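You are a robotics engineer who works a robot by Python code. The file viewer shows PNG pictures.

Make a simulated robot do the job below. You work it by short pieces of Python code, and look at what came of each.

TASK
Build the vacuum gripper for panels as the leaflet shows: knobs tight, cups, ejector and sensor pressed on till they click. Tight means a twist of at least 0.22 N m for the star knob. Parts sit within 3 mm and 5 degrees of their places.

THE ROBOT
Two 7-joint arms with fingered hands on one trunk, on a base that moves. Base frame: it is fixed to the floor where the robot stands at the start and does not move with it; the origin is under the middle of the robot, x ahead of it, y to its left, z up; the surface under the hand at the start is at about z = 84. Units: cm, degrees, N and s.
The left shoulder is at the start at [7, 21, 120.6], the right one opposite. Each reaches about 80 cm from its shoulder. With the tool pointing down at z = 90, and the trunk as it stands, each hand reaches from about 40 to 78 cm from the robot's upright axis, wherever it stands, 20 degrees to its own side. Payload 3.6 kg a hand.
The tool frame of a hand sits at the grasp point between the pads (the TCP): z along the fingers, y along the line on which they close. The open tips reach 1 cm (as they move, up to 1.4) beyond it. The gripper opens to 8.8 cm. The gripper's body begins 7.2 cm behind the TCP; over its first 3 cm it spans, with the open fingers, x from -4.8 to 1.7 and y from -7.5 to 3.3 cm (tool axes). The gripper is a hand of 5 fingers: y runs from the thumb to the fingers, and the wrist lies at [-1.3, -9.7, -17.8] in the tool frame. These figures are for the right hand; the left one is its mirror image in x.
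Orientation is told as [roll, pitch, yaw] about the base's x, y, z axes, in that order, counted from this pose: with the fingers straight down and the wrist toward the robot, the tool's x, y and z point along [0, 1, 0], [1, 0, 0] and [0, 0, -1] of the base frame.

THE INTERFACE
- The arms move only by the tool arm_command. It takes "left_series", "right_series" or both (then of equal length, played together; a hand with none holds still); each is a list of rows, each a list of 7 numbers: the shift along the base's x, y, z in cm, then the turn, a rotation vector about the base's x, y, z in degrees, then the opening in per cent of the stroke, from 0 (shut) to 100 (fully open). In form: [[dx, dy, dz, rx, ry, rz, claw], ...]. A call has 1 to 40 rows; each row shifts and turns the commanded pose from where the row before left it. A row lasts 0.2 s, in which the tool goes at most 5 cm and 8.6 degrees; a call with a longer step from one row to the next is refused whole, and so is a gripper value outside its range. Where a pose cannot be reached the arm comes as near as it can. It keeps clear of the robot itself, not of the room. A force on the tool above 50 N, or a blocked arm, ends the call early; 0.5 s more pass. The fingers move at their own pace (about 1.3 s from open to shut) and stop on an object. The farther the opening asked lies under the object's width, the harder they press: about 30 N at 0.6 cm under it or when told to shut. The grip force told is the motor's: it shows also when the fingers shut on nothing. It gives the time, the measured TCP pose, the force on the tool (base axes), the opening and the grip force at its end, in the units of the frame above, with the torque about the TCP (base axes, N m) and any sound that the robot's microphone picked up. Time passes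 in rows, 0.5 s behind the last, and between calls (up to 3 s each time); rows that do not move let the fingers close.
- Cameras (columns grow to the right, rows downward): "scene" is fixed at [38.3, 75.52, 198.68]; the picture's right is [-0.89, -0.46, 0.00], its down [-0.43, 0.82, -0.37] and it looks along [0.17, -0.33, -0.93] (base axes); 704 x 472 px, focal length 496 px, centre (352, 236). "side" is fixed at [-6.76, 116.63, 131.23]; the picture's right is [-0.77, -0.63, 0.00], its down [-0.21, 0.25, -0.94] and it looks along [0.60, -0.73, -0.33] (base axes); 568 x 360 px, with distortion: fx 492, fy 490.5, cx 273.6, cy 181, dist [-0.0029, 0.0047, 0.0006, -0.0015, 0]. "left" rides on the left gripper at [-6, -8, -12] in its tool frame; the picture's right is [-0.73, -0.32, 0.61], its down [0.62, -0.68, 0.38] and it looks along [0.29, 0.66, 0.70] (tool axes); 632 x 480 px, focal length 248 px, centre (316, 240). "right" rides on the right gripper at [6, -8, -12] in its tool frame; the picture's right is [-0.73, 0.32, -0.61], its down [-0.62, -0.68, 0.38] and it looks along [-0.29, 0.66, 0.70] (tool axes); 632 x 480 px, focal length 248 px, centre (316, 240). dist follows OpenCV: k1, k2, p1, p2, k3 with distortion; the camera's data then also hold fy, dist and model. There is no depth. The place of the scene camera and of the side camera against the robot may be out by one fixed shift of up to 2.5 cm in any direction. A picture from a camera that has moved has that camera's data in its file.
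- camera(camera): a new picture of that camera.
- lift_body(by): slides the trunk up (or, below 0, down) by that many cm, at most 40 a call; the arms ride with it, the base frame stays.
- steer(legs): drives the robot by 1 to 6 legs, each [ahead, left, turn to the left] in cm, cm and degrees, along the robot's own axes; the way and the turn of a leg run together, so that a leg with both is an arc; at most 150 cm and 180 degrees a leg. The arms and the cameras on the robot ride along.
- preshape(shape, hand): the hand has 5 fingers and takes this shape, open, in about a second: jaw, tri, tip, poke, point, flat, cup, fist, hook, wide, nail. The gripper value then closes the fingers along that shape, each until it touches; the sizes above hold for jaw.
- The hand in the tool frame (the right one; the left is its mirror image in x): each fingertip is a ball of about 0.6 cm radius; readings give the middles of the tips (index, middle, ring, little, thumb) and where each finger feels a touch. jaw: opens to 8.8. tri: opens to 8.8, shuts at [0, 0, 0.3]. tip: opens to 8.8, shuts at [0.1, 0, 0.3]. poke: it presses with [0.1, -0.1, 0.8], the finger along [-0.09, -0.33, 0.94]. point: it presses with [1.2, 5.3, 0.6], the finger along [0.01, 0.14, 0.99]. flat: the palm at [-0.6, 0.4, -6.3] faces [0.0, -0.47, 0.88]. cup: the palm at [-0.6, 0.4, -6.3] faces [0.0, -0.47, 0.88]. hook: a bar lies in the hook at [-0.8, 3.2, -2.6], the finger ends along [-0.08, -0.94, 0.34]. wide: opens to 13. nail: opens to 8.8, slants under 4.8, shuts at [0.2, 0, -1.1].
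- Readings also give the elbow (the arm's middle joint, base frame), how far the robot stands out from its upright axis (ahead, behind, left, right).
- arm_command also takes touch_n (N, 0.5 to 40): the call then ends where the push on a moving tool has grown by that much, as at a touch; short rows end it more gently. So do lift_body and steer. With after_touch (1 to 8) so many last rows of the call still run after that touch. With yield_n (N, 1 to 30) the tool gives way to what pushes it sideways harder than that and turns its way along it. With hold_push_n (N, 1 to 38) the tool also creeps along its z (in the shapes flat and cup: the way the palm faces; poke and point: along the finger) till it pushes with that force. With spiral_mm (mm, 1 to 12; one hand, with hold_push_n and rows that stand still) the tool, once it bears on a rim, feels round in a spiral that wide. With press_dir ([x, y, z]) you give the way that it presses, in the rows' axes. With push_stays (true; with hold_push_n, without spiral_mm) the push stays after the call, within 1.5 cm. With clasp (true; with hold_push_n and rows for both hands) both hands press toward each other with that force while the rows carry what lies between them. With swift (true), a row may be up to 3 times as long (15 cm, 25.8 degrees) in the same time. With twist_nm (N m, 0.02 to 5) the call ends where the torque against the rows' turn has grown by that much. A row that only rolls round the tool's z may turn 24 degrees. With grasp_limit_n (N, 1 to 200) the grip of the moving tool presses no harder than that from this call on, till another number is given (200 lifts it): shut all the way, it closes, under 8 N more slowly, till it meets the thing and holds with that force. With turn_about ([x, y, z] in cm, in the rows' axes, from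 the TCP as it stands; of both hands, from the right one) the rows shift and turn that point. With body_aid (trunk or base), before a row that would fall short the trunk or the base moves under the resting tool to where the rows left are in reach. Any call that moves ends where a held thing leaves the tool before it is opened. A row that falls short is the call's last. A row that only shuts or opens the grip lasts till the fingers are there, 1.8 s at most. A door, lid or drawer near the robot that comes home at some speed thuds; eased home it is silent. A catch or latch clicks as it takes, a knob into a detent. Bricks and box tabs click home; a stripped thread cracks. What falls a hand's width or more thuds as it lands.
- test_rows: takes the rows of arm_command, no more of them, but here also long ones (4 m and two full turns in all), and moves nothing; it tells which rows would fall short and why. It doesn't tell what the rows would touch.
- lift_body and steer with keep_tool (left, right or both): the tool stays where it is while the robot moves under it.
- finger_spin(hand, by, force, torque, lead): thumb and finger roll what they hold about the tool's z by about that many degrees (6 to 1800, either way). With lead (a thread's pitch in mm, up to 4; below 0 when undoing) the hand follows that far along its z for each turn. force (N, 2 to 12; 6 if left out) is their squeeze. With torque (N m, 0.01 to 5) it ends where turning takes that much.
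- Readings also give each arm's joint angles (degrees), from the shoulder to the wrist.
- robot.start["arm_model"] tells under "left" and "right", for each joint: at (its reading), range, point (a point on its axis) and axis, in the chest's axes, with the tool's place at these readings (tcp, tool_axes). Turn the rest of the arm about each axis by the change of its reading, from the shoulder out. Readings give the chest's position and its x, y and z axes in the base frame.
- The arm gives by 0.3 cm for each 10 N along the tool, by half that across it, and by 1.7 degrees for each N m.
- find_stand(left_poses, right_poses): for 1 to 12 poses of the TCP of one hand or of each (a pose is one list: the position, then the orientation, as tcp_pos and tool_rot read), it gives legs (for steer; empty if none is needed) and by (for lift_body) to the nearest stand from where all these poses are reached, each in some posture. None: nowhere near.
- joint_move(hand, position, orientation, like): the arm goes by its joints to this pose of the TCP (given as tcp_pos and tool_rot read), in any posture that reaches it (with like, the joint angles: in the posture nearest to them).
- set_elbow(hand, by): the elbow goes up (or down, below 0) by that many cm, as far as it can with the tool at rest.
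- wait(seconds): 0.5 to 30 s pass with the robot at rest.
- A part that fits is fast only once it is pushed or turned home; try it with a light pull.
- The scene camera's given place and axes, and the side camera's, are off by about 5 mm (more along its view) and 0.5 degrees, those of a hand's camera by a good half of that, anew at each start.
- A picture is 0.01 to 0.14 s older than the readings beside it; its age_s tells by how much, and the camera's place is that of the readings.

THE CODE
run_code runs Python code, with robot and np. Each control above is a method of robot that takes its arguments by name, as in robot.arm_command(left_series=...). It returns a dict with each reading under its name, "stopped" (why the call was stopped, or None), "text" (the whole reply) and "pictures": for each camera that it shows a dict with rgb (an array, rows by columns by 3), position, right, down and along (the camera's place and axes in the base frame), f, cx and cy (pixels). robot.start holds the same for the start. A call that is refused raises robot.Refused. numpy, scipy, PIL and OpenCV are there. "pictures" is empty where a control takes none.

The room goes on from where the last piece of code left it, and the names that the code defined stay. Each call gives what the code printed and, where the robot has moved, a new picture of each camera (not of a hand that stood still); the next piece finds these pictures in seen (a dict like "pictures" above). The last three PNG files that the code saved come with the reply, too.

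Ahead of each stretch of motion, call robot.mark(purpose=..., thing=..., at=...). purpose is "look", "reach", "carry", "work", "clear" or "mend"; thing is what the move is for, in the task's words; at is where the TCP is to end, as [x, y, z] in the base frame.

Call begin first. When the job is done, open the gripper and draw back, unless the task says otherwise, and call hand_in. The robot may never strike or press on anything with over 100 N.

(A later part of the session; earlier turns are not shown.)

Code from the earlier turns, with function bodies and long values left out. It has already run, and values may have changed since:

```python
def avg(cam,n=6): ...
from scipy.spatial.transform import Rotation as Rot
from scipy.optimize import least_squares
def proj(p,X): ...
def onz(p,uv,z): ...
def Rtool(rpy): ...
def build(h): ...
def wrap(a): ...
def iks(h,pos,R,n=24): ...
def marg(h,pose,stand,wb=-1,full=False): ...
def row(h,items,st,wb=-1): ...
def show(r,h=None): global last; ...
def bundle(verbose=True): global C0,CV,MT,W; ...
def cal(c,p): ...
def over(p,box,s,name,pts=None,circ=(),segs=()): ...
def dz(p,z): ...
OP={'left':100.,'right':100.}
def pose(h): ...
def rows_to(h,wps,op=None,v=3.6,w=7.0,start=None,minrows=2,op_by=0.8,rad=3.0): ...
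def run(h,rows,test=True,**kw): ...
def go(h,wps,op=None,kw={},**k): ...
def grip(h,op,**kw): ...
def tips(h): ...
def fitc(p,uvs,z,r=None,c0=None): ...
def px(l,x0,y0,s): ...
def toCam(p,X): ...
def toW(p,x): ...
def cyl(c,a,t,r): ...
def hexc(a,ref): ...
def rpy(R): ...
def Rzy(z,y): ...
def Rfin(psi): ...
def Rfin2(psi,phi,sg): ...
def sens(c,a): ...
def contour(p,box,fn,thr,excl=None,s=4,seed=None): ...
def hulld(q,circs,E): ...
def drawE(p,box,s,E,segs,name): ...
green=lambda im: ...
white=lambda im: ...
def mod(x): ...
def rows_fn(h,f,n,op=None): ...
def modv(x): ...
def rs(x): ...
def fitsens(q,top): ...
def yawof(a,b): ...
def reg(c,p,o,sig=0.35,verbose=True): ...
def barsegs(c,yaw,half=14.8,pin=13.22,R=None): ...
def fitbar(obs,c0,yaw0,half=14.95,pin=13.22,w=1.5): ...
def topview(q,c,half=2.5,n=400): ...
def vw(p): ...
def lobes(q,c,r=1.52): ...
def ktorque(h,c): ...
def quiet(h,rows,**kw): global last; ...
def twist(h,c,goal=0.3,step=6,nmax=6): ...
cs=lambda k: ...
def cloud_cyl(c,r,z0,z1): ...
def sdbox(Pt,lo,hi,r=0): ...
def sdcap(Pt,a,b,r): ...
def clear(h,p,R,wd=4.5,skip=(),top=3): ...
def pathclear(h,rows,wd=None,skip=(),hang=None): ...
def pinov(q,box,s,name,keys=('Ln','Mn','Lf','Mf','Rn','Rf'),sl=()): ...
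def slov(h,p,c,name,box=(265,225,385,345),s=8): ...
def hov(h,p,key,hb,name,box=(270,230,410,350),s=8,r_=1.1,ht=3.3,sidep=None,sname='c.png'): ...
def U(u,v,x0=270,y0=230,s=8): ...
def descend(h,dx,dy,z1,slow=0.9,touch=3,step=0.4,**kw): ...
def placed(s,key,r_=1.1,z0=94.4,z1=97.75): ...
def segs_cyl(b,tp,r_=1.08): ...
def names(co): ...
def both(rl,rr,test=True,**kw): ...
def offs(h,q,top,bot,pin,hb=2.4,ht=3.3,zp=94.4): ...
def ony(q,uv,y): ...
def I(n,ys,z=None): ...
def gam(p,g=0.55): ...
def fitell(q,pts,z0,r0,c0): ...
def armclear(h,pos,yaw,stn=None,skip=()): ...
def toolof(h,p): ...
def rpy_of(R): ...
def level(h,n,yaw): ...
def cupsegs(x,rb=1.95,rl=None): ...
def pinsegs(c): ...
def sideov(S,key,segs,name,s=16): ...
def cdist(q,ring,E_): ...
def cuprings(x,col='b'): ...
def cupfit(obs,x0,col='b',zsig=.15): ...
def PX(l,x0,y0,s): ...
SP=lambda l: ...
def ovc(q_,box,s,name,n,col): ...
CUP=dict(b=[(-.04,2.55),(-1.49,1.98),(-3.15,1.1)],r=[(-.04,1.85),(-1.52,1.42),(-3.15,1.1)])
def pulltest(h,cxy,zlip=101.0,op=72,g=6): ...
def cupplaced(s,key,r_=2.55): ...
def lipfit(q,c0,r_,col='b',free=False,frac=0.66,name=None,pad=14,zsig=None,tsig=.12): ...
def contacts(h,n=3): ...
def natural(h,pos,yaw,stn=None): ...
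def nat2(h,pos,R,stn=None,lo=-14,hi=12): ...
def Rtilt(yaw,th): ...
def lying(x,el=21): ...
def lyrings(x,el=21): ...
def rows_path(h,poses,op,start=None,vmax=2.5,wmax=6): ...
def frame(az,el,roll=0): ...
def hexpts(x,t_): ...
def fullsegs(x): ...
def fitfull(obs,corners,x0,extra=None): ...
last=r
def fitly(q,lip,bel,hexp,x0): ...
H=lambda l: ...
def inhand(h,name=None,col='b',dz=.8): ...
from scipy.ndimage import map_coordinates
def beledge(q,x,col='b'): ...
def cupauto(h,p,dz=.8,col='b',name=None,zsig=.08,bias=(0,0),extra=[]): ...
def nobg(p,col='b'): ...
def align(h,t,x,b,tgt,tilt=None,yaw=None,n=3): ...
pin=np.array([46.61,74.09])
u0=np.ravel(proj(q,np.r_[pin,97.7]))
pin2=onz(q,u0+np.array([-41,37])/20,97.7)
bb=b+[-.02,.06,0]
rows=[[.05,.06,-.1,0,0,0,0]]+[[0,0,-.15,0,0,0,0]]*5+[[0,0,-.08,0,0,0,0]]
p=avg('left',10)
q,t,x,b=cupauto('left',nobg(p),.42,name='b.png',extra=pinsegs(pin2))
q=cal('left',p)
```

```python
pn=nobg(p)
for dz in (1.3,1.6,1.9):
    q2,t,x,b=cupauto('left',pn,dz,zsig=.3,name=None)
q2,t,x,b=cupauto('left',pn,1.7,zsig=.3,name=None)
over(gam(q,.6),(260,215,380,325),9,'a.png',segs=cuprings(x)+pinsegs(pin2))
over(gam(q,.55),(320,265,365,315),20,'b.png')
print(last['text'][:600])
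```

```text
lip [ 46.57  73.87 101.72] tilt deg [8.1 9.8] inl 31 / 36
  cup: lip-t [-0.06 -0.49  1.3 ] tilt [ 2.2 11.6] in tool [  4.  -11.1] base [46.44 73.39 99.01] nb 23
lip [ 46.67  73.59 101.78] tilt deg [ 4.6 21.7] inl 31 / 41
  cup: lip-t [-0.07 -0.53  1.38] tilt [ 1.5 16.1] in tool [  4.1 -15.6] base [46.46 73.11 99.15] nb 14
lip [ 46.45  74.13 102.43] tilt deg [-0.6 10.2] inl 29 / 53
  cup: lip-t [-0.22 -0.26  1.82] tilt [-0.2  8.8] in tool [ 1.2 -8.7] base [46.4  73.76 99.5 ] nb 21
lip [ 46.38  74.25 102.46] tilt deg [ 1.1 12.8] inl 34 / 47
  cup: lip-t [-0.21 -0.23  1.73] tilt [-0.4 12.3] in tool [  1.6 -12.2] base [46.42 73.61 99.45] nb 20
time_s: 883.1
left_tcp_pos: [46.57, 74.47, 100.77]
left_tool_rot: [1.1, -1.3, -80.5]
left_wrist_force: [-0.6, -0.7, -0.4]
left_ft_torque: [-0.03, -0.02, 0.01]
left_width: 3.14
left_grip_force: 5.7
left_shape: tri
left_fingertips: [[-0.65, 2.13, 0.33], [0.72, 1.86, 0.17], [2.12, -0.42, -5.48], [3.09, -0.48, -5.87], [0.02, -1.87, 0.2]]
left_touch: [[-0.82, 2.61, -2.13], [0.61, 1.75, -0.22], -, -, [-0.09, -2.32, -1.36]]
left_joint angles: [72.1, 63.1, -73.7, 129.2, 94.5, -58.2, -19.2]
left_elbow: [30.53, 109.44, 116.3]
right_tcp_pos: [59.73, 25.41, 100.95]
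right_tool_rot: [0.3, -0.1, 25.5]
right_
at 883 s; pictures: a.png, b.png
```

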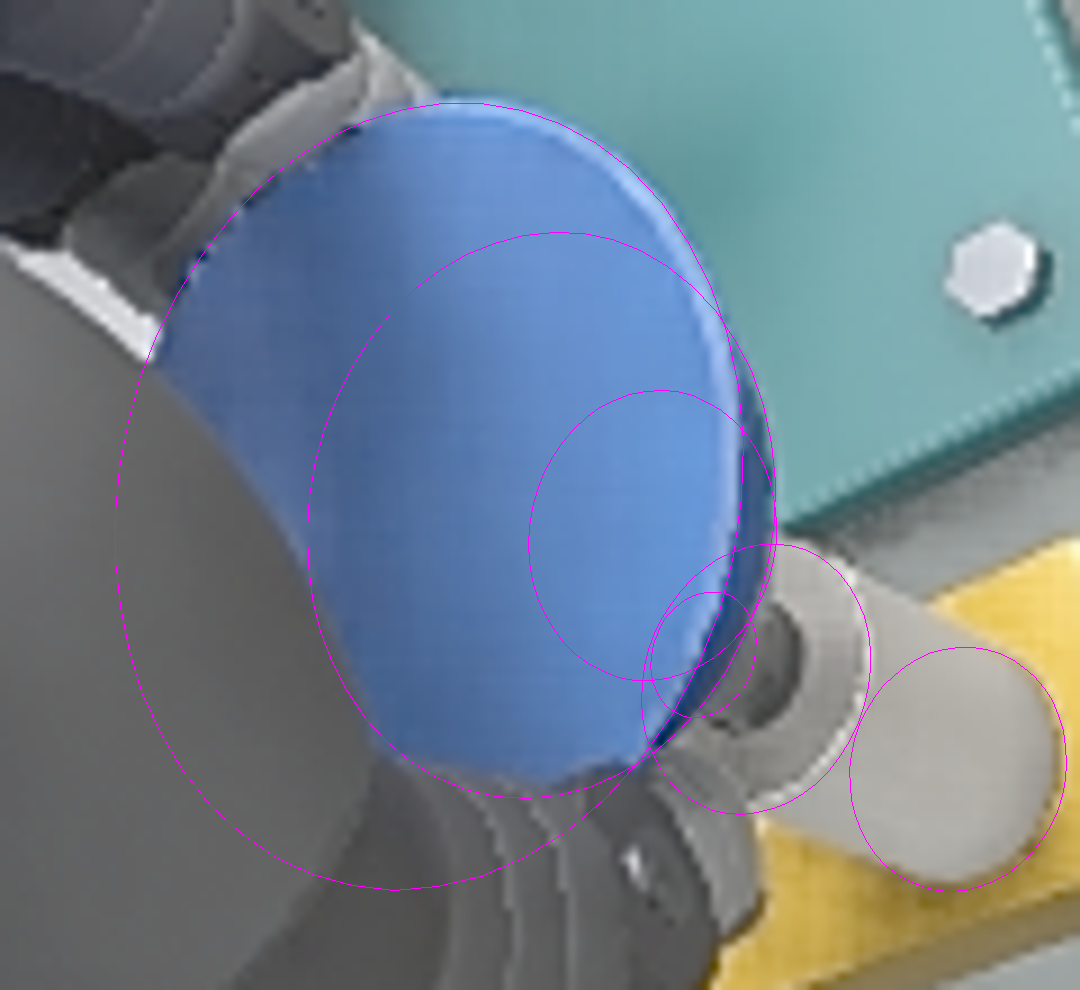

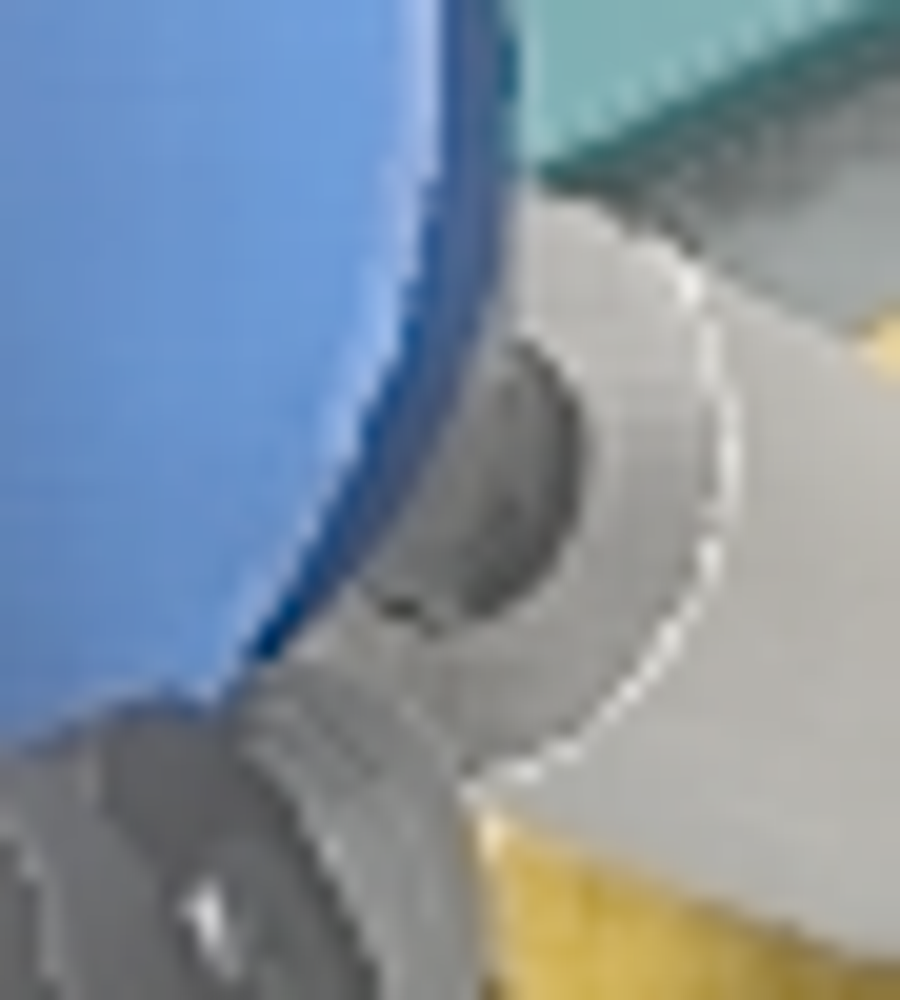

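```python
def edges2(q,x,col='b',w=3.5):
    im=q['rgb'].astype(np.float32)
    ch=(im[...,2]-im[...,1]) if col=='b' else (im[...,0]-im[...,2]-np.clip(im[...,1]-im[...,2],0,255)*1.3)
    lum=im.mean(2); R_=cuprings(x,col); out=[]
    smp=lambda I,pts:map_coordinates(I,[pts[:,1]-.5,pts[:,0]-.5],order=1)
    for k in (0,1):
        ring=proj(q,R_[k]); ring=np.vstack([ring[:-1],(ring[:-1]+ring[1:])/2]); uc=ring.mean(0); E=[]
        for e in ring:
            if k==1 and cdist(q,R_[0],e[None])[0]<1.8: continue
            dv=e-uc; dv/=np.linalg.norm(dv); s=np.arange(-w,w+.01,.1); pts=e+s[:,None]*dv
            if k==1:
                ok=cdist(q,R_[0],pts)>.8
                if ok.sum()<35: continue
                pts=pts[ok]
            c=smp(ch,pts); hi=c[:8].mean(); lo=c[-8:].mean()
            if hi<(25 if k==0 else 12) or hi-lo<10: continue
            if k==0 and cdist(q,R_[1],(e+dv*1.2)[None])[0]<0:   # lip against bellows: luma edge
                l=smp(lum,pts); g=np.gradient(l); i=np.argmin(g[5:-5])+5
                if g[i]<-1: E.append(pts[i])
                continue
            E.append(pts[np.argmax(c<(hi+lo)/2)])
        out.append(np.array(E).reshape(-1,2))
    return out
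def cupfit2(h,p,x0,col='b',rimtouch=(),dz=None,zsig=.06,name=None,extra=[],box=None):
    q=cal(h,p); t,R=toolof(h,p); x=np.array(x0,float); r0=CUP[col][0][1]
    T=[t+R@np.array(c) for c in rimtouch]
    for it in range(4):
        El,Eb=edges2(q,x,col,w=4.5 if it<2 else 3)
        def res(x):
            R_=cuprings(x,col); a=np.r_[x[3:5],1.]; a/=np.linalg.norm(a); o=[cdist(q,R_[0],El)/.8,cdist(q,R_[1],Eb)/.6 if len(Eb) else []]
            for c in T: d=c-x[:3]; o.append([(d@a+.06)/.06,(np.linalg.norm(d-(d@a)*a)-r0)/.15])
            if dz is not None: o.append([(x[2]-t[2]-dz)/zsig])
            return np.concatenate(o)
        x=least_squares(res,x,loss='soft_l1').x
    a=np.r_[x[3:5],1.]; a/=np.linalg.norm(a); b=x[:3]-3.15*a
    print('  cup: lip in tool',(R.T@(x[:3]-t)).round(2),'tilt',np.degrees(x[3:5]).round(1),'base',b.round(2),'in tool',(R.T@(b-t)).round(2),'n',len(El),len(Eb))
    if name:
        u=np.ravel(proj(q,x[:3])).astype(int); drawE(gam(q,.65),box or (u[0]-48,u[1]-55,u[0]+72,u[1]+55),9,np.vstack([El,Eb]),cuprings(x,col)+extra,name)
    return q,t,x,b
def touches(h,n=8):
    T=[robot.camera(camera='scene').get(h+'_touch') for i in range(n)]
    return T
print(touches('left',3))
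x0=np.r_[46.4,74.25,102.55,0,np.radians(9)]
q,t,x,b=cupfit2('left',p,x0,rimtouch=[[-0.82,2.61,-2.13],[-0.09,-2.32,-1.36]],name='a.png',extra=pinsegs(pin2))
q,t,x1,b1=cupfit2('left',p,x0,dz=1.75,zsig=.5)
```

```text
[None, None, None]
  cup: lip in tool [-0.23  0.23 -1.8 ] tilt [-1.7 10.2] base [46.46 73.71 99.5 ] in tool [-0.3   0.72  1.31] n 56 20
  cup: lip in tool [-0.21  0.27 -1.74] tilt [-1.3 11. ] base [46.47 73.63 99.45] in tool [-0.31  0.8   1.36] n 56 20
at 883 s; pictures: a.png
```

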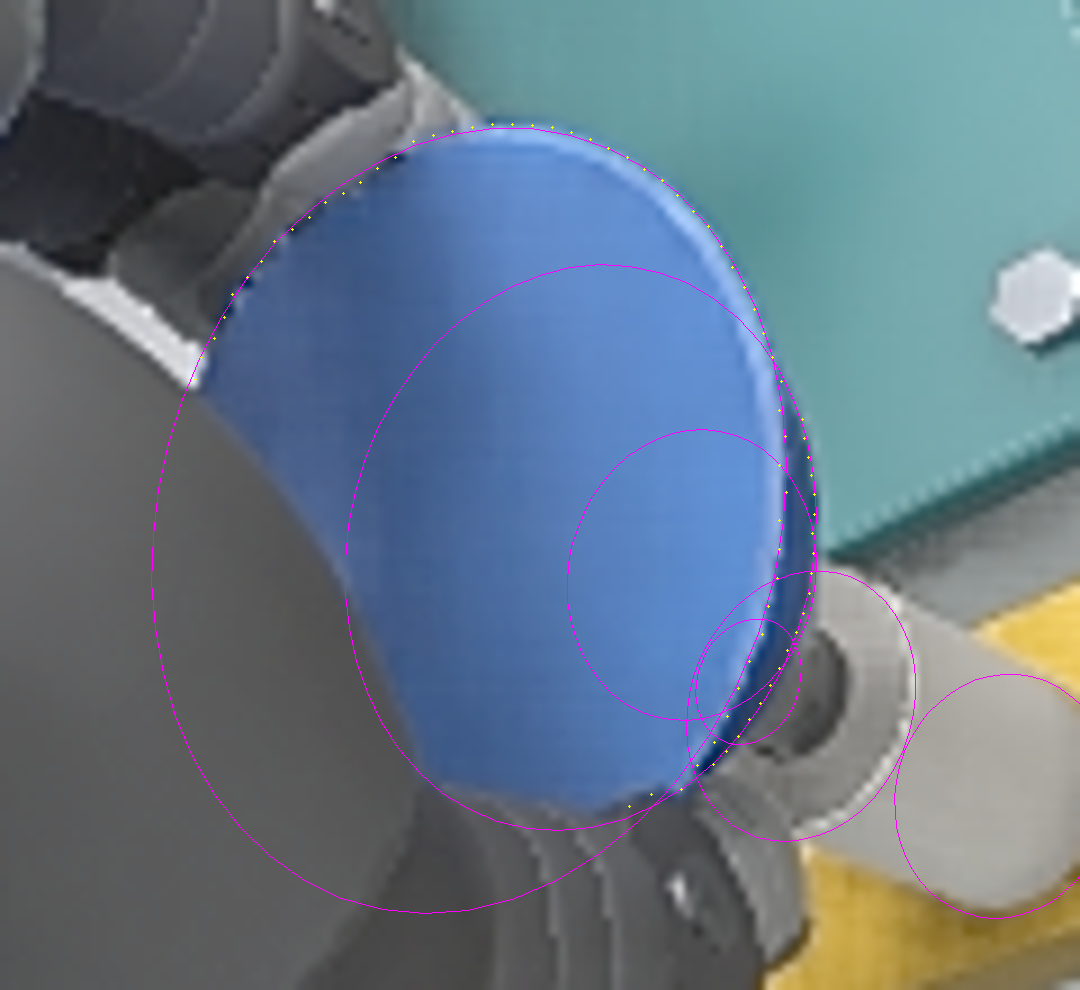

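```python
pin=np.array([46.82,74.09])
rows=align('left',t,x,b+[0,.02,0],np.r_[pin,99.0],tilt=(-1.5,9.8),n=4)
print(robot.test_rows(left_series=rows)['text'])
print([ (j['range']) for j in robot.start['arm_model']['left']['joints']] if 'joints' in robot.start['arm_model']['left'] else robot.start['arm_model']['left'])
robot.mark(purpose='mend',thing='blue cup',at=[46.9,74.3,100.3])
r=run('left',rows,touch_n=3); tips('left')
p=avg('left',10); t_,R_=toolof('left',p)
q,t,x,b=cupfit2('left',p,np.r_[t_+R_@[-.23,.23,-1.8],0,0],rimtouch=[last['left_touch'][0],last['left_touch'][4]],name='a.png',extra=pinsegs(pin)); print(t)
```

```text
shift [ 0.39  0.13 -0.39] turn [ 9.7  1.5 -0. ]
every row is in reach
left fingertips at the last pose, as now bent (base frame): [[46.8, 72.3, 99.7], [48.2, 72.9, 99.9], [49.1, 74.4, 105.9], [50.1, 74.6, 106.4], [46.8, 76.4, 100.5]]
{'at': [-48.54, 82.95, 74.27, 125.0, 82.97, -81.02, 28.5], 'range': [[-66.0, 170.0], [-23.0, 147.0], [-147.0, 147.0], [2.0, 144.0], [-164.0, 164.0], [-81.0, 81.0], [-172.0, 172.0]], 'point': [[6.72, 14.07, 0.05], [6.72, 20.86, 0.06], [5.87, 30.0, -0.68], [6.5, 51.66, -1.14], [15.09, 49.81, 3.11], [30.65, 40.45, 11.02], [33.97, 40.45, 6.64]], 'axis': [[0.0, -1.0, -0.0014], [0.6639, 0.001, -0.7478], [0.0918, -0.9925, 0.0802], [0.4378, -0.0321, -0.8985], [-0.7853, 0.473, -0.3995], [-0.3809, -0.8778, -0.2905], [-0.6047, -0.0011, 0.7964]], 'slides': [False, False, False, False, False, False, False], 'tcp': [40.4, 39.21, -6.73], 'tool_axes': [[0.0009, 1.0, 0.0021], [1.0, -0.0009, 0.0037], [0.0037, 0.0021, -1.0]]}
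t 884.6 stopped: None
  left [47.09, 74.42, 100.53] [1.4, 8.4, -80.4] F [-0.7, 0.3, -0.4] T [0.0, 0.02, -0.02] w 3.13 g 5.9 q [76.3, 56.9, -76.0, 127.3, 90.1, -68.2, -12.6]
  > left joints allow a turn about the tool's z of: [110.0, -180.0]
  tips [[-0.65, 2.13, 0.33], [0.72, 1.86, 0.17], [2.12, -0.42, -5.48], [3.09, -0.48, -5.87], [0.02, -1.87, 0.2]] [('left_touch', [[-0.82, 2.67, -2.15], [0.58, 1.61, -0.23], None, None, [-0.16, -2.29, -1.35]])]
  cup: lip in tool [-0.24  0.22 -1.8 ] tilt [0.5 0.6] base [46.8  74.03 98.97] in tool [-0.34  0.71  1.31] n 55 20
[ 47.02  74.58 100.38]
at 885 s; pictures: scene, left, side, a.png
```

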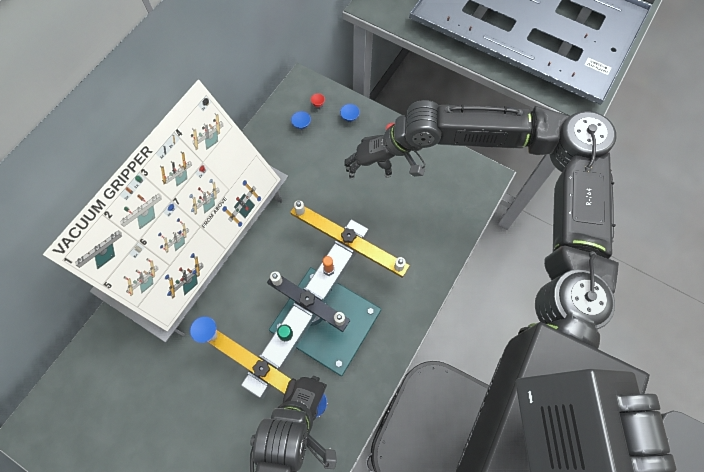

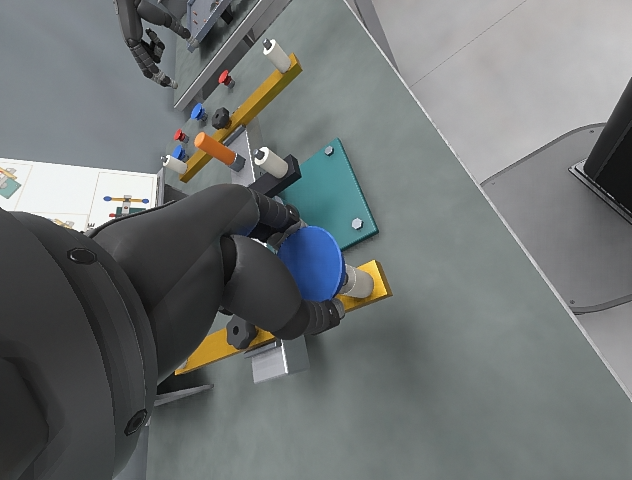

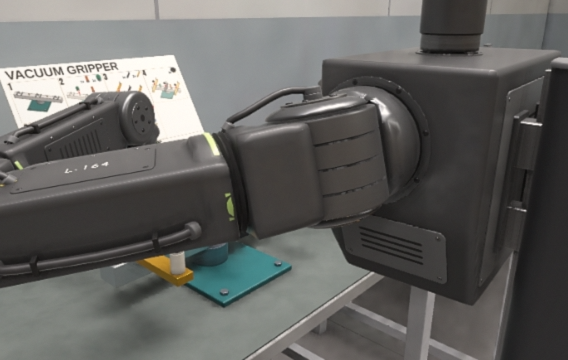

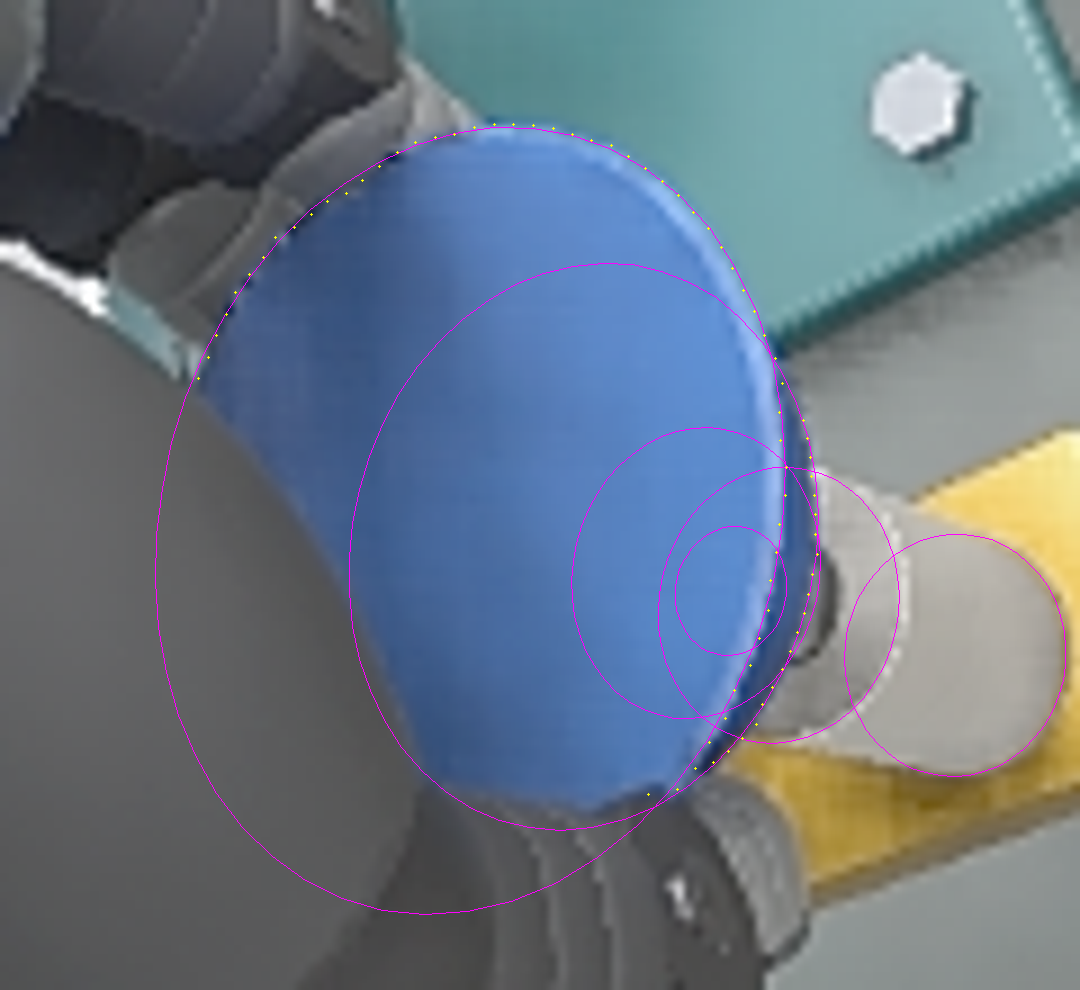

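```python
p=avg('left',16); q=cal('left',p)
u0=np.ravel(proj(q,np.r_[pin,97.7])); pin2=onz(q,u0+np.array([9,-3])/9,97.7); print(pin2,b)
over(gam(q,.7),(325,250,385,310),16,'a.png',segs=pinsegs(pin2)+[cyl(np.r_[pin2[:2],97.7],[0,0,1],0,.58),cyl(b,[0,0,1],0,.58)])
over(gam(q,.6),(245,135,295,185),18,'b.png')
```

```text
[46.74 74.1  97.7 ] [46.8  74.03 98.97]
at 885 s; pictures: a.png, b.png
```

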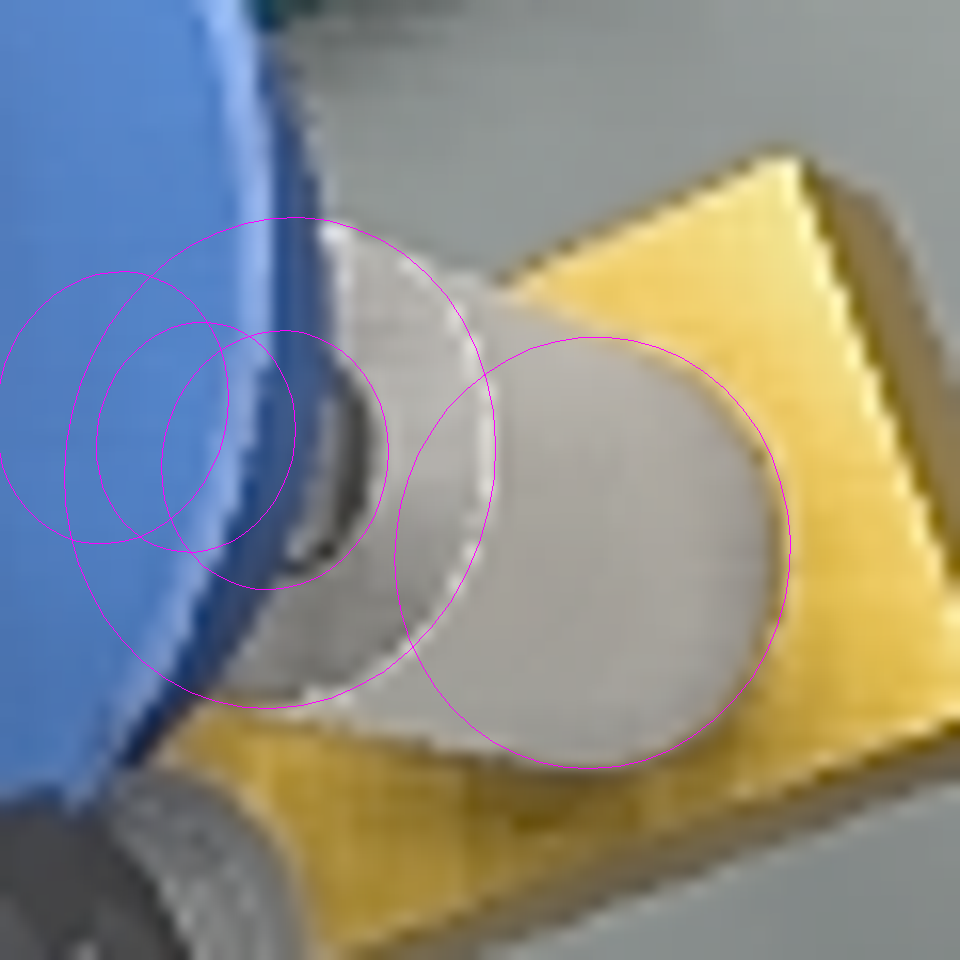

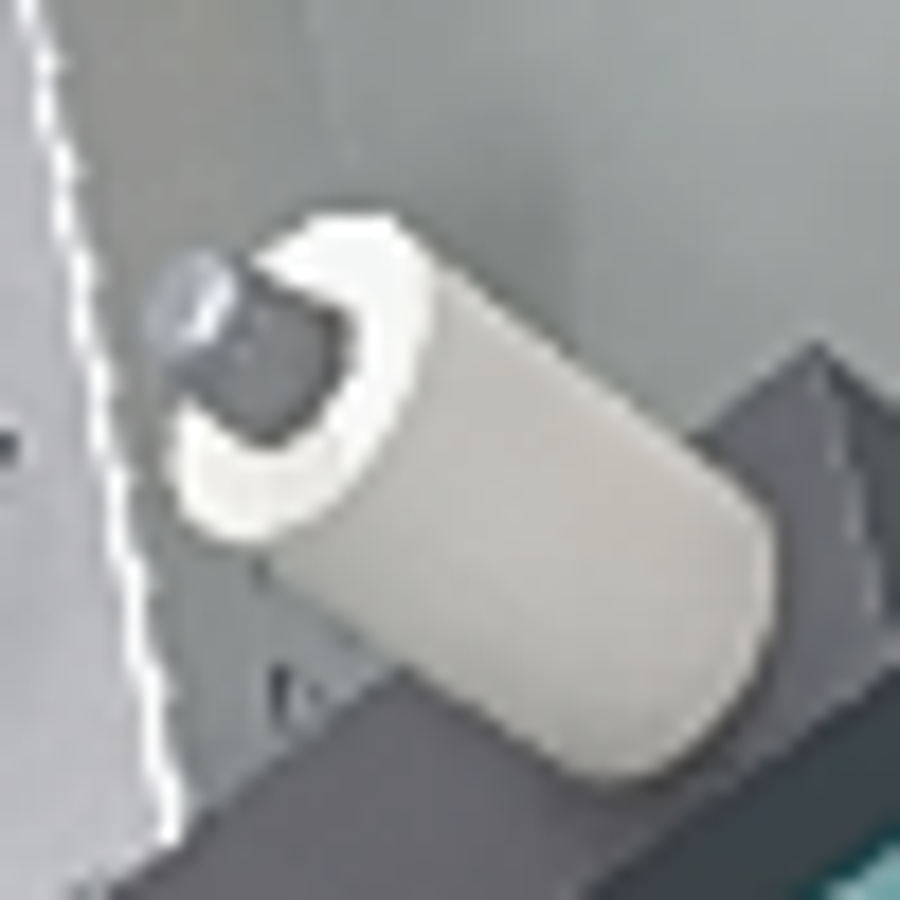

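```python
def sleevefit(q,c0,z=97.7,r_=1.1,hide=None,name=None):
    """fits the sleeve's silhouette (top rim and foot) in a hand picture"""
    im=q['rgb'].astype(np.float32); lum=im.mean(2); yel=(im[...,0]-im[...,2])
    return None
rows=[[-.04,.05,-.12,0,0,0,0],[0,0,-.15,0,0,0,0],[0,0,-.1,0,0,0,0]]
r=run('left',rows,touch_n=3); tips('left')
p=avg('left',12); t_,R_=toolof('left',p)
q,t,x,b=cupfit2('left',p,np.r_[t_+R_@[-.23,.23,-1.8],0,0],rimtouch=[last['left_touch'][0],last['left_touch'][4]]); print(t)
over(gam(q,.7),(325,250,385,310),16,'a.png',segs=pinsegs(b)+[cyl(np.r_[b[:2],97.7],[0,0,1],0,.52)])
```

```text
t 885.6 stopped: None
  left [47.04, 74.54, 100.0] [1.3, 8.6, -80.2] F [0.3, 0.2, 1.0] T [-0.02, 0.01, -0.03] w 3.07 g 6.1 q [75.9, 57.0, -76.2, 127.4, 89.6, -67.9, -12.6]
  > left joints allow a turn about the tool's z of: [110.0, -180.0]
  tips [[-0.65, 2.13, 0.33], [0.72, 1.86, 0.17], [2.12, -0.42, -5.48], [3.09, -0.48, -5.87], [0.02, -1.87, 0.2]] [('left_touch', [[-0.86, 2.59, -2.08], [0.61, 1.69, -0.25], None, None, [0.02, -2.34, -1.41]])]
  cup: lip in tool [-0.22  0.2  -1.83] tilt [0.2 0. ] base [46.76 74.09 98.72] in tool [-0.31  0.67  1.28] n 55 21
[ 46.96  74.6  100.09]
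at 886 s; pictures: scene, left, side, a.png
```

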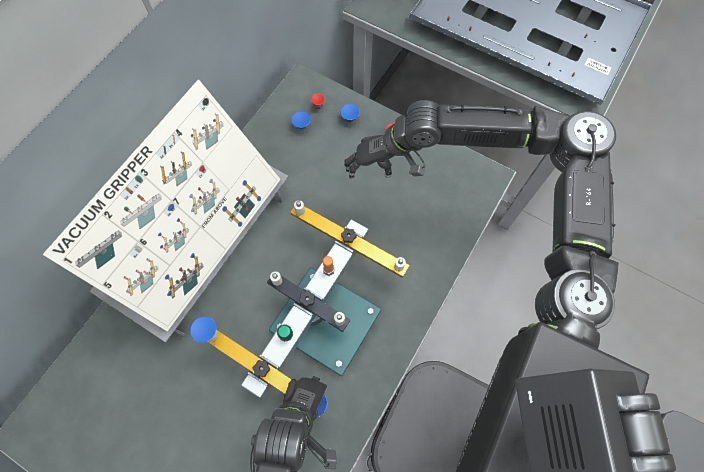

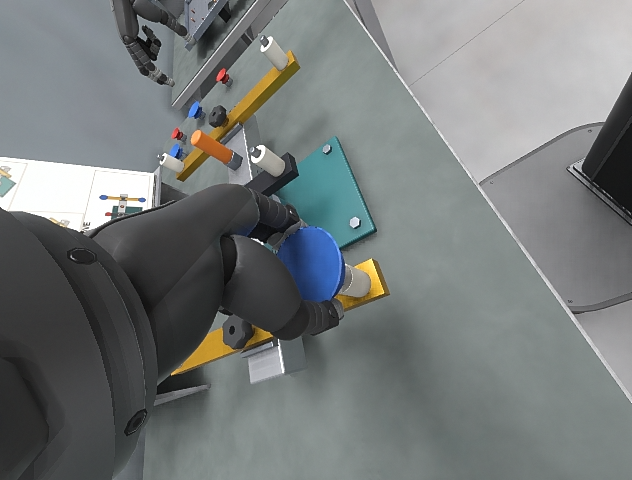

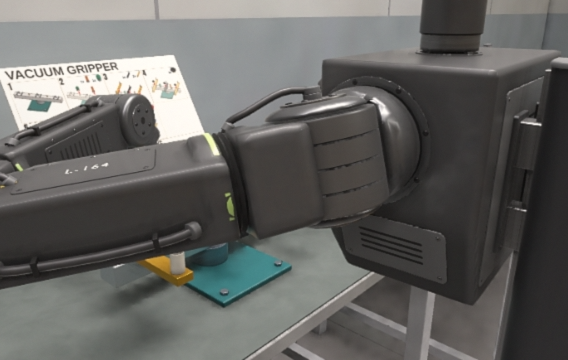

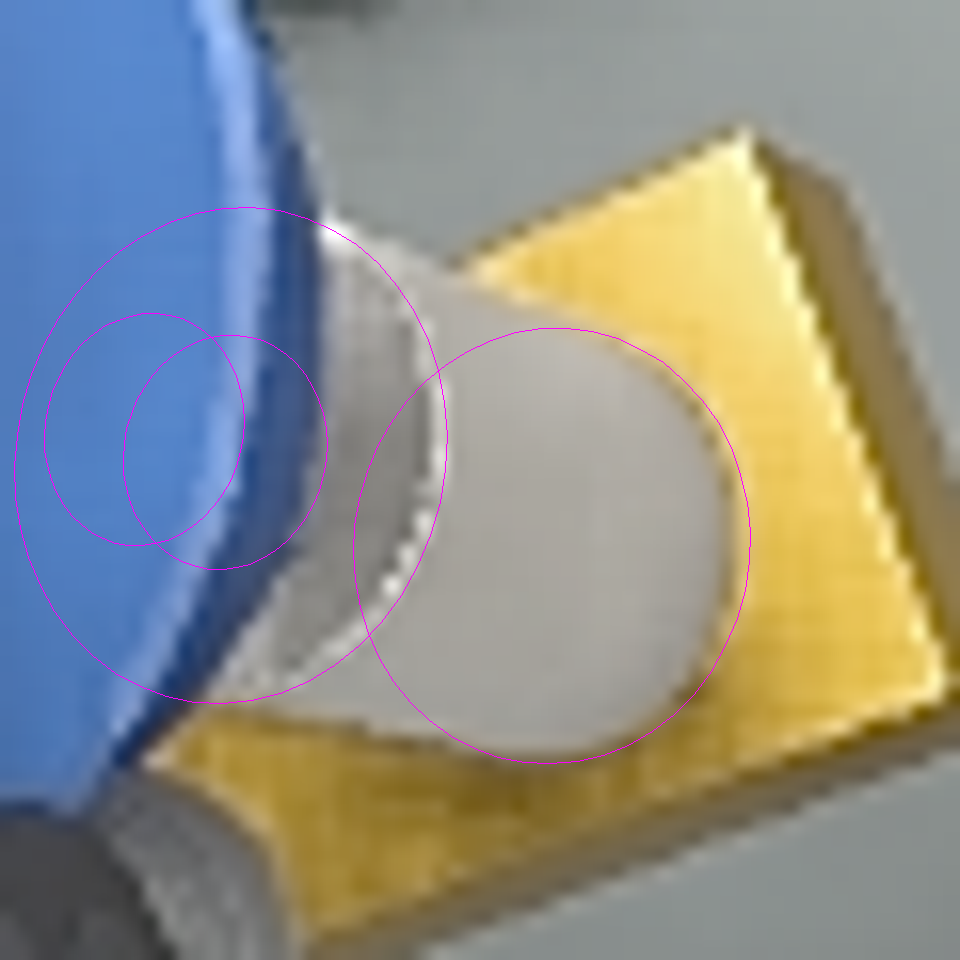

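```python
rows=[[0,-.01,-.12,0,0,0,0]]+[[0,0,-.11,0,0,0,0]]*4
r=run('left',rows,touch_n=3); tips('left')
p=avg('left',12); t_,R_=toolof('left',p)
q,t,x,b=cupfit2('left',p,np.r_[t_+R_@[-.23,.23,-1.9],0,0],rimtouch=[c for c in (last['left_touch'][0],last['left_touch'][4]) if c],name='b.png'); print(t)
over(gam(q,.7),(325,250,385,310),16,'a.png',segs=pinsegs(b)+[cyl(np.r_[b[:2],97.7],[0,0,1],0,.52)])
```

```text
t 887.0 stopped: None
  left [46.96, 74.5, 99.44] [1.3, 8.6, -80.2] F [0.5, 0.2, -0.7] T [0.03, 0.0, -0.03] w 3.07 g 6.1 q [75.2, 57.0, -76.6, 127.3, 88.8, -67.4, -12.8]
  > left joints allow a turn about the tool's z of: [110.0, -180.0]
  tips [[-0.65, 2.13, 0.33], [0.72, 1.86, 0.17], [2.12, -0.42, -5.48], [3.09, -0.48, -5.87], [0.02, -1.87, 0.2]] [('left_touch', [[-0.83, 2.61, -2.19], [0.57, 1.64, -0.33], None, None, [-0.05, -2.22, -1.42]])]
  cup: lip in tool [-0.22  0.19 -1.84] tilt [0.  0.3] base [46.72 74.04 98.08] in tool [-0.3   0.68  1.27] n 55 20
[46.9  74.56 99.44]
at 887 s; pictures: scene, left, side, b.png, a.png
```

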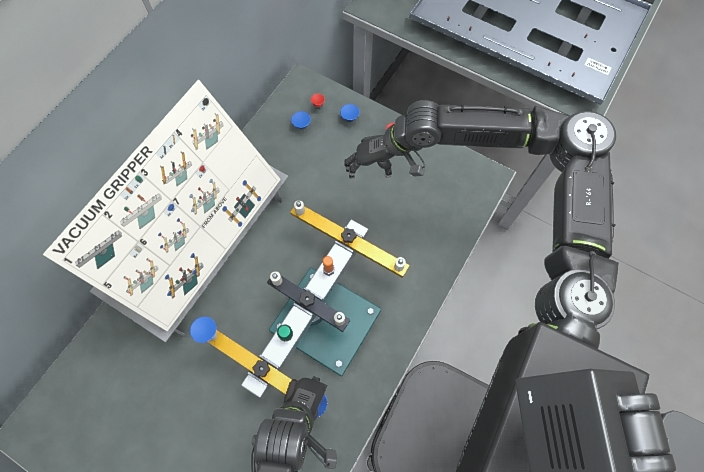

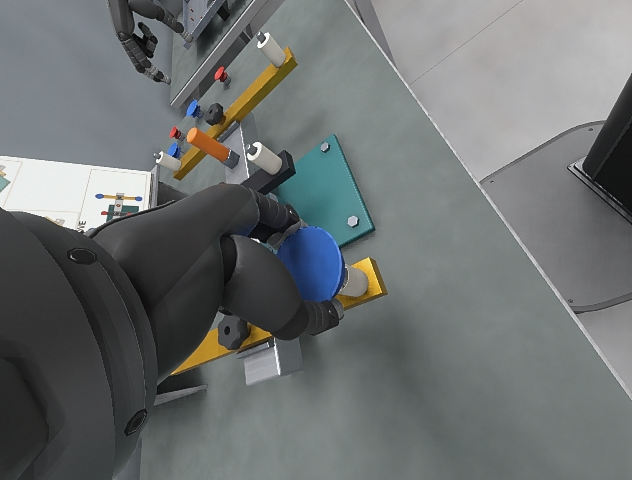

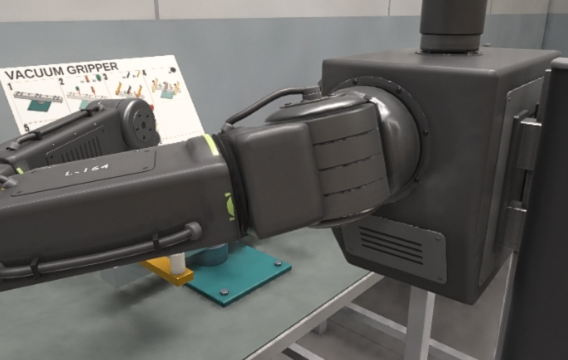

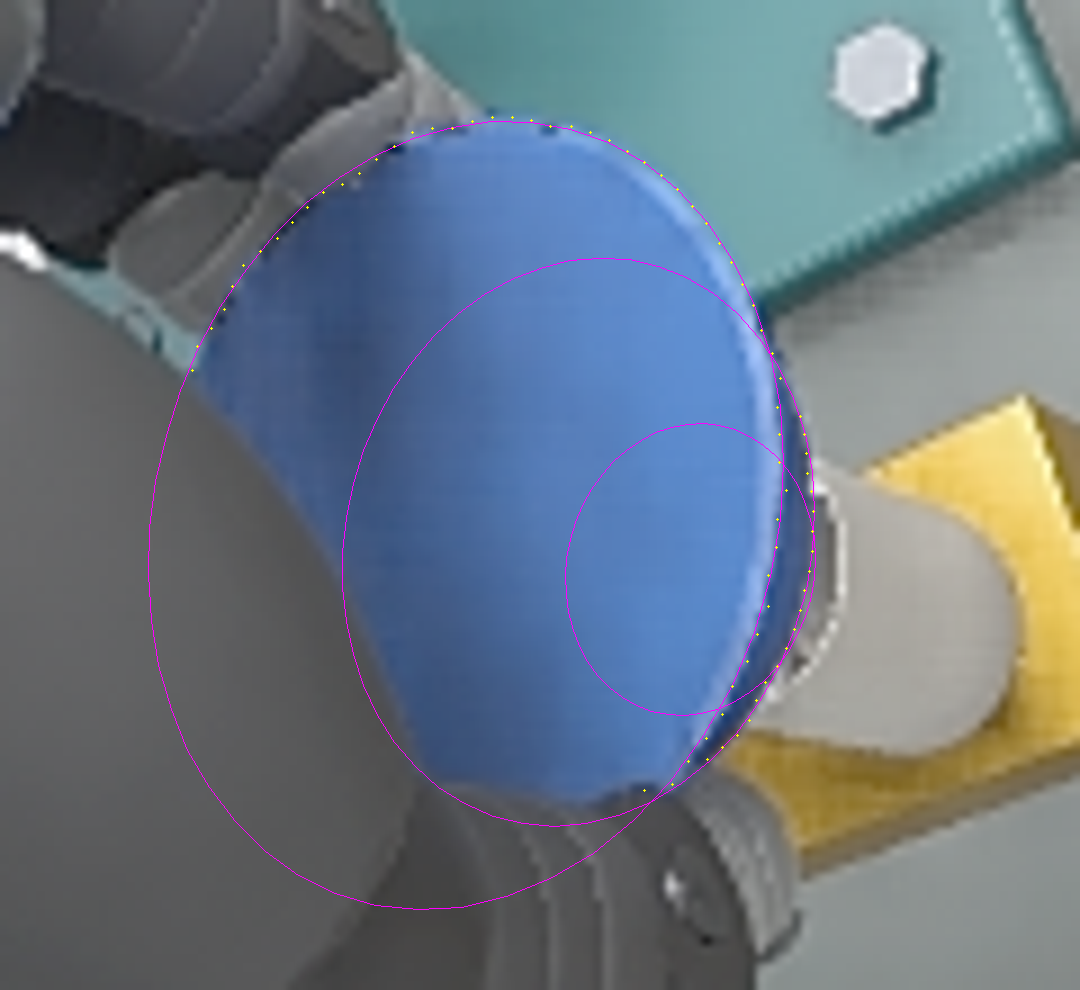

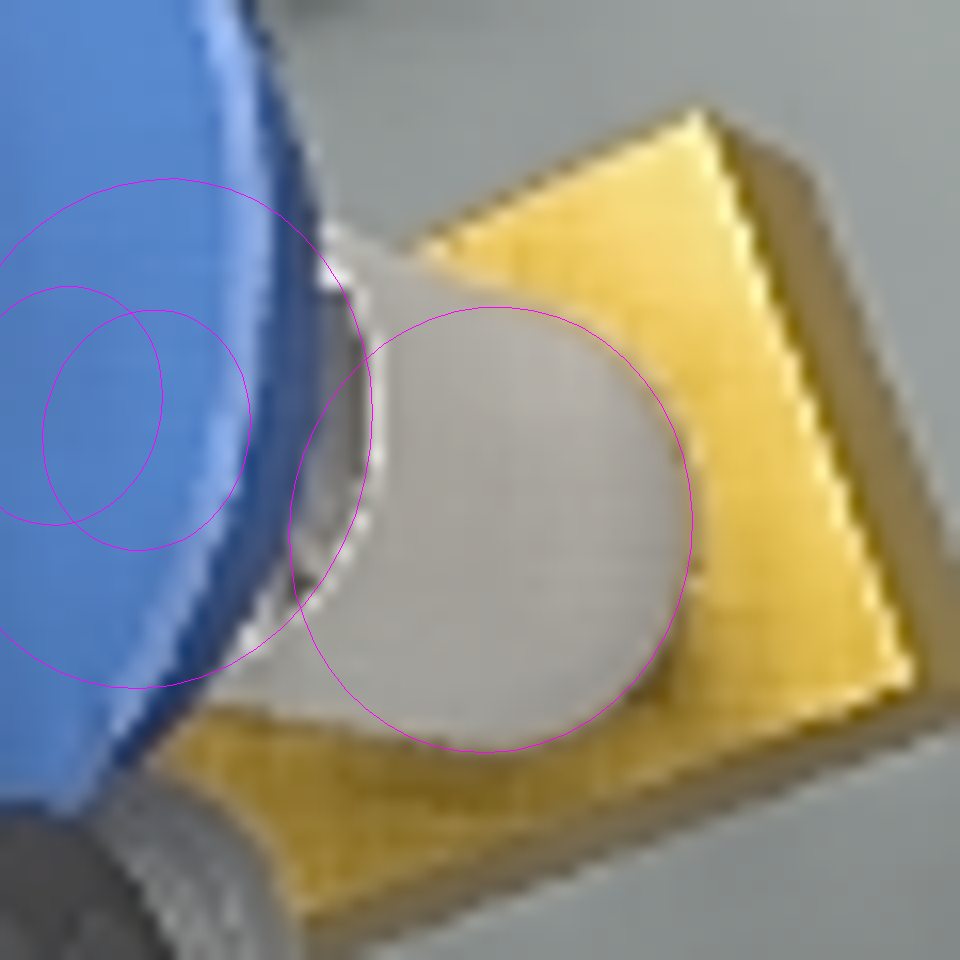

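```python
robot.mark(purpose='clear',thing='blue cup',at=[46.75,74.05,102.7])
r=run('left',[[0,0,0,0,0,0,o] for o in (27,33,39,46,55,66,78,78)],test=False)
p0,R_=pose('left'); p0=(p0+t)/2
Rl=Rtool([0,0,-80.3]); w=Rot.from_matrix(Rl@R_.T).as_rotvec(degrees=True); d=np.array([46.75,74.05,102.7])-p0
fx=[.25,.35,.25,.15,0,0]; fz=[.05,.15,.22,.26,.2,.12]; fw=[.15,.3,.3,.25,0,0]
rows=[[float(d[0]*a),float(d[1]*a),float(d[2]*c),*map(float,w*e_),78] for a,c,e_ in zip(fx,fz,fw)]
r=run('left',rows,touch_n=4)
p=avg('left',12); t_,R_=toolof('left',p)
q,t,x,b=cupfit2('left',p,np.r_[46.75,74.05,101.2,0,0],dz=101.2-t_[2],zsig=.15,name='b.png',extra=pinsegs([46.75,74.05])); print(t,x[:3])
```

```text
t 890.7 stopped: None
  left [46.95, 74.49, 99.45] [1.3, 8.6, -80.2] F [0.1, 0.4, -0.4] T [0.0, -0.01, 0.0] w 6.68 g 0.0 q [75.2, 57.0, -76.6, 127.3, 88.8, -67.4, -12.8]
  > left joints allow a turn about the tool's z of: [110.0, -180.0]
t 892.8 stopped: None
  left [46.86, 74.15, 102.69] [0.4, -0.1, -80.2] F [0.5, 0.7, 0.3] T [-0.03, 0.0, -0.01] w 6.68 g 0.1 q [74.3, 61.2, -71.6, 128.2, 96.8, -62.3, -16.9]
  > left joints allow a turn about the tool's z of: [140.0, -50.0]
  cup: lip in tool [-0.07  0.22  1.81] tilt [-1.4  1.1] base [46.81 73.87 97.81] in tool [-0.02  0.3   4.96] n 96 14
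[ 46.75  74.15 102.76] [ 46.74  73.93 100.96]
at 893 s; pictures: scene, left, side, b.png
```

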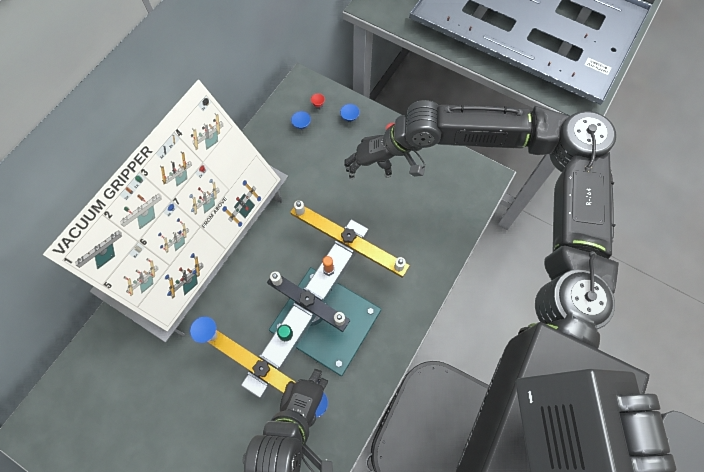

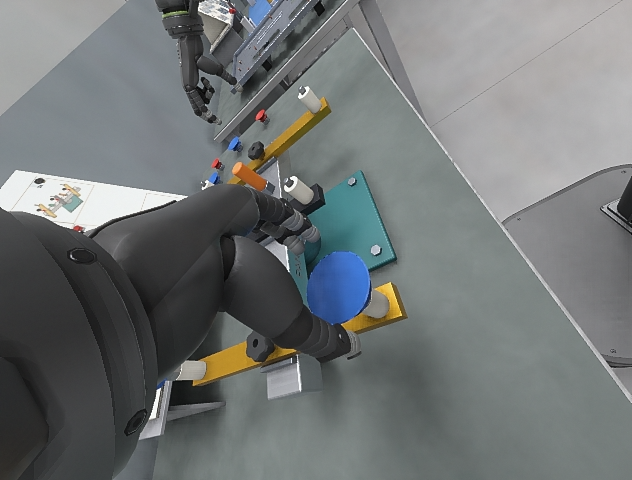

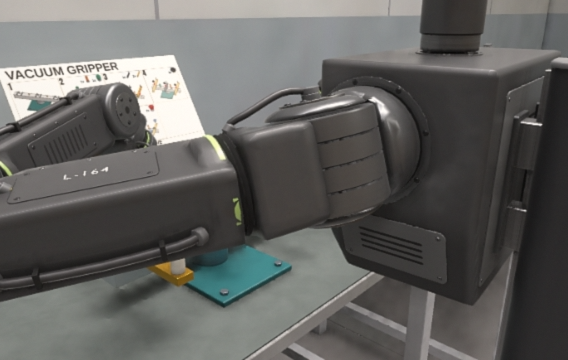

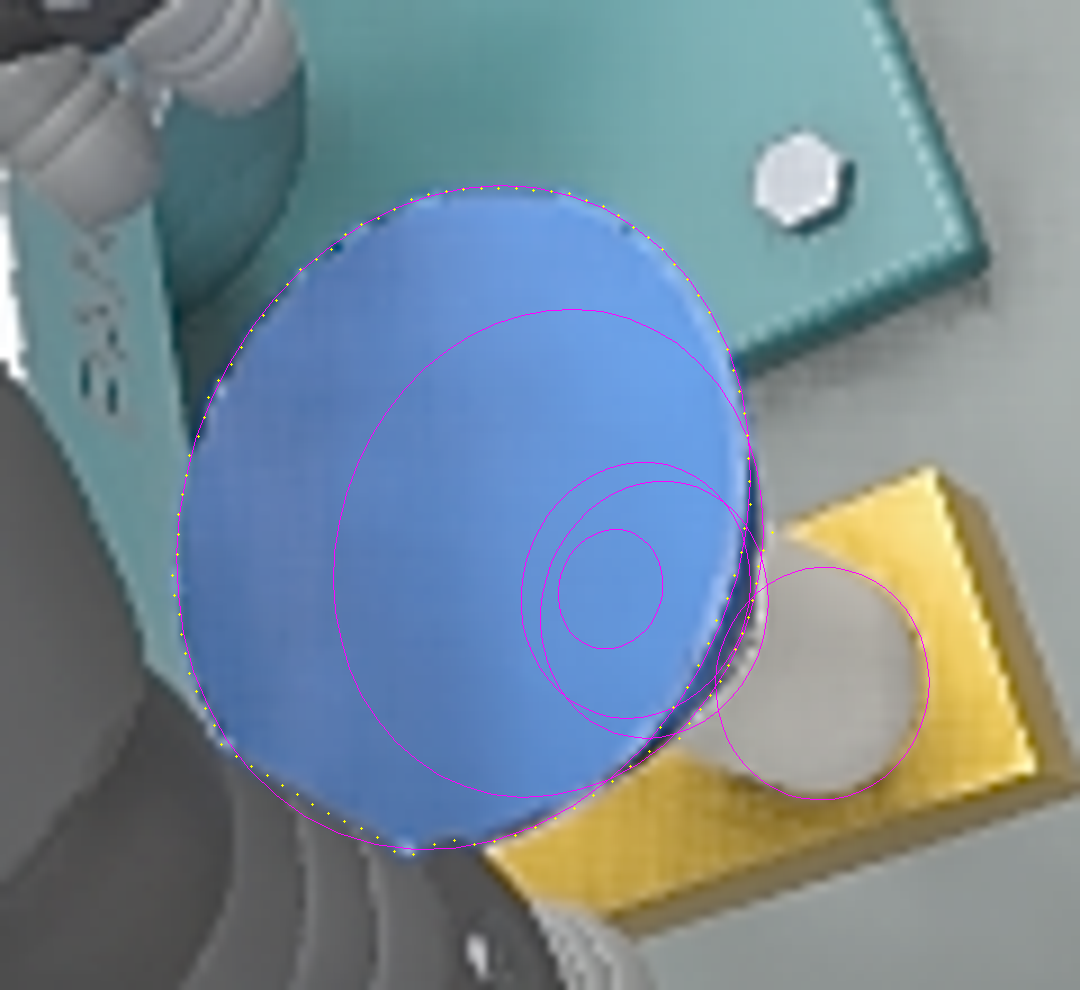

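```python
robot.mark(purpose='work',thing='blue cup',at=[46.75,74.05,101.8])
r=grip('left',0,grasp_limit_n=12)
rows=[[-.03,-.08,-.25,0,0,0,0],[0,0,-.25,0,0,0,0]]+[[0,0,-.12,0,0,0,0]]*12
r=run('left',rows,touch_n=10); tips('left'); print([l for l in r['text'].split('\n') if 'heard' in l or 'sound' in l])
```

```text
t 896.1 stopped: None
  left [46.85, 74.14, 102.71] [0.4, -0.1, -80.2] F [-0.2, 0.6, -0.6] T [0.02, 0.01, 0.01] w 0.0 g 11.8 q [74.3, 61.2, -71.6, 128.2, 96.8, -62.4, -16.9]
  > left joints allow a turn about the tool's z of: [140.0, -50.0]
t 899.2 stopped: stopped in row 11 (left hand): the force on the tool changed by as much as was asked; the commanded pose now lies on the row's line, as far along as the tool got
  left [46.7, 73.94, 101.68] [0.3, 0.0, -80.2] F [0.3, 0.4, 1.0] T [0.02, -0.01, 0.02] w 0.0 g 11.8 q [73.1, 61.0, -72.1, 128.3, 95.3, -61.5, -17.1]
  > left joints allow a turn about the tool's z of: [150.0, -50.0]
  > stopped in row 11 (left hand): the force on the tool changed by as much as was asked; the commanded pose now lies on the row's line, as far along as the tool got
  tips [[-0.76, -0.06, 0.29], [0.85, -0.04, 0.22], [2.05, -0.44, -5.48], [3.11, -0.51, -5.89], [0.1, -0.04, 0.09]] []
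[]
at 899 s; pictures: scene, left, side
```

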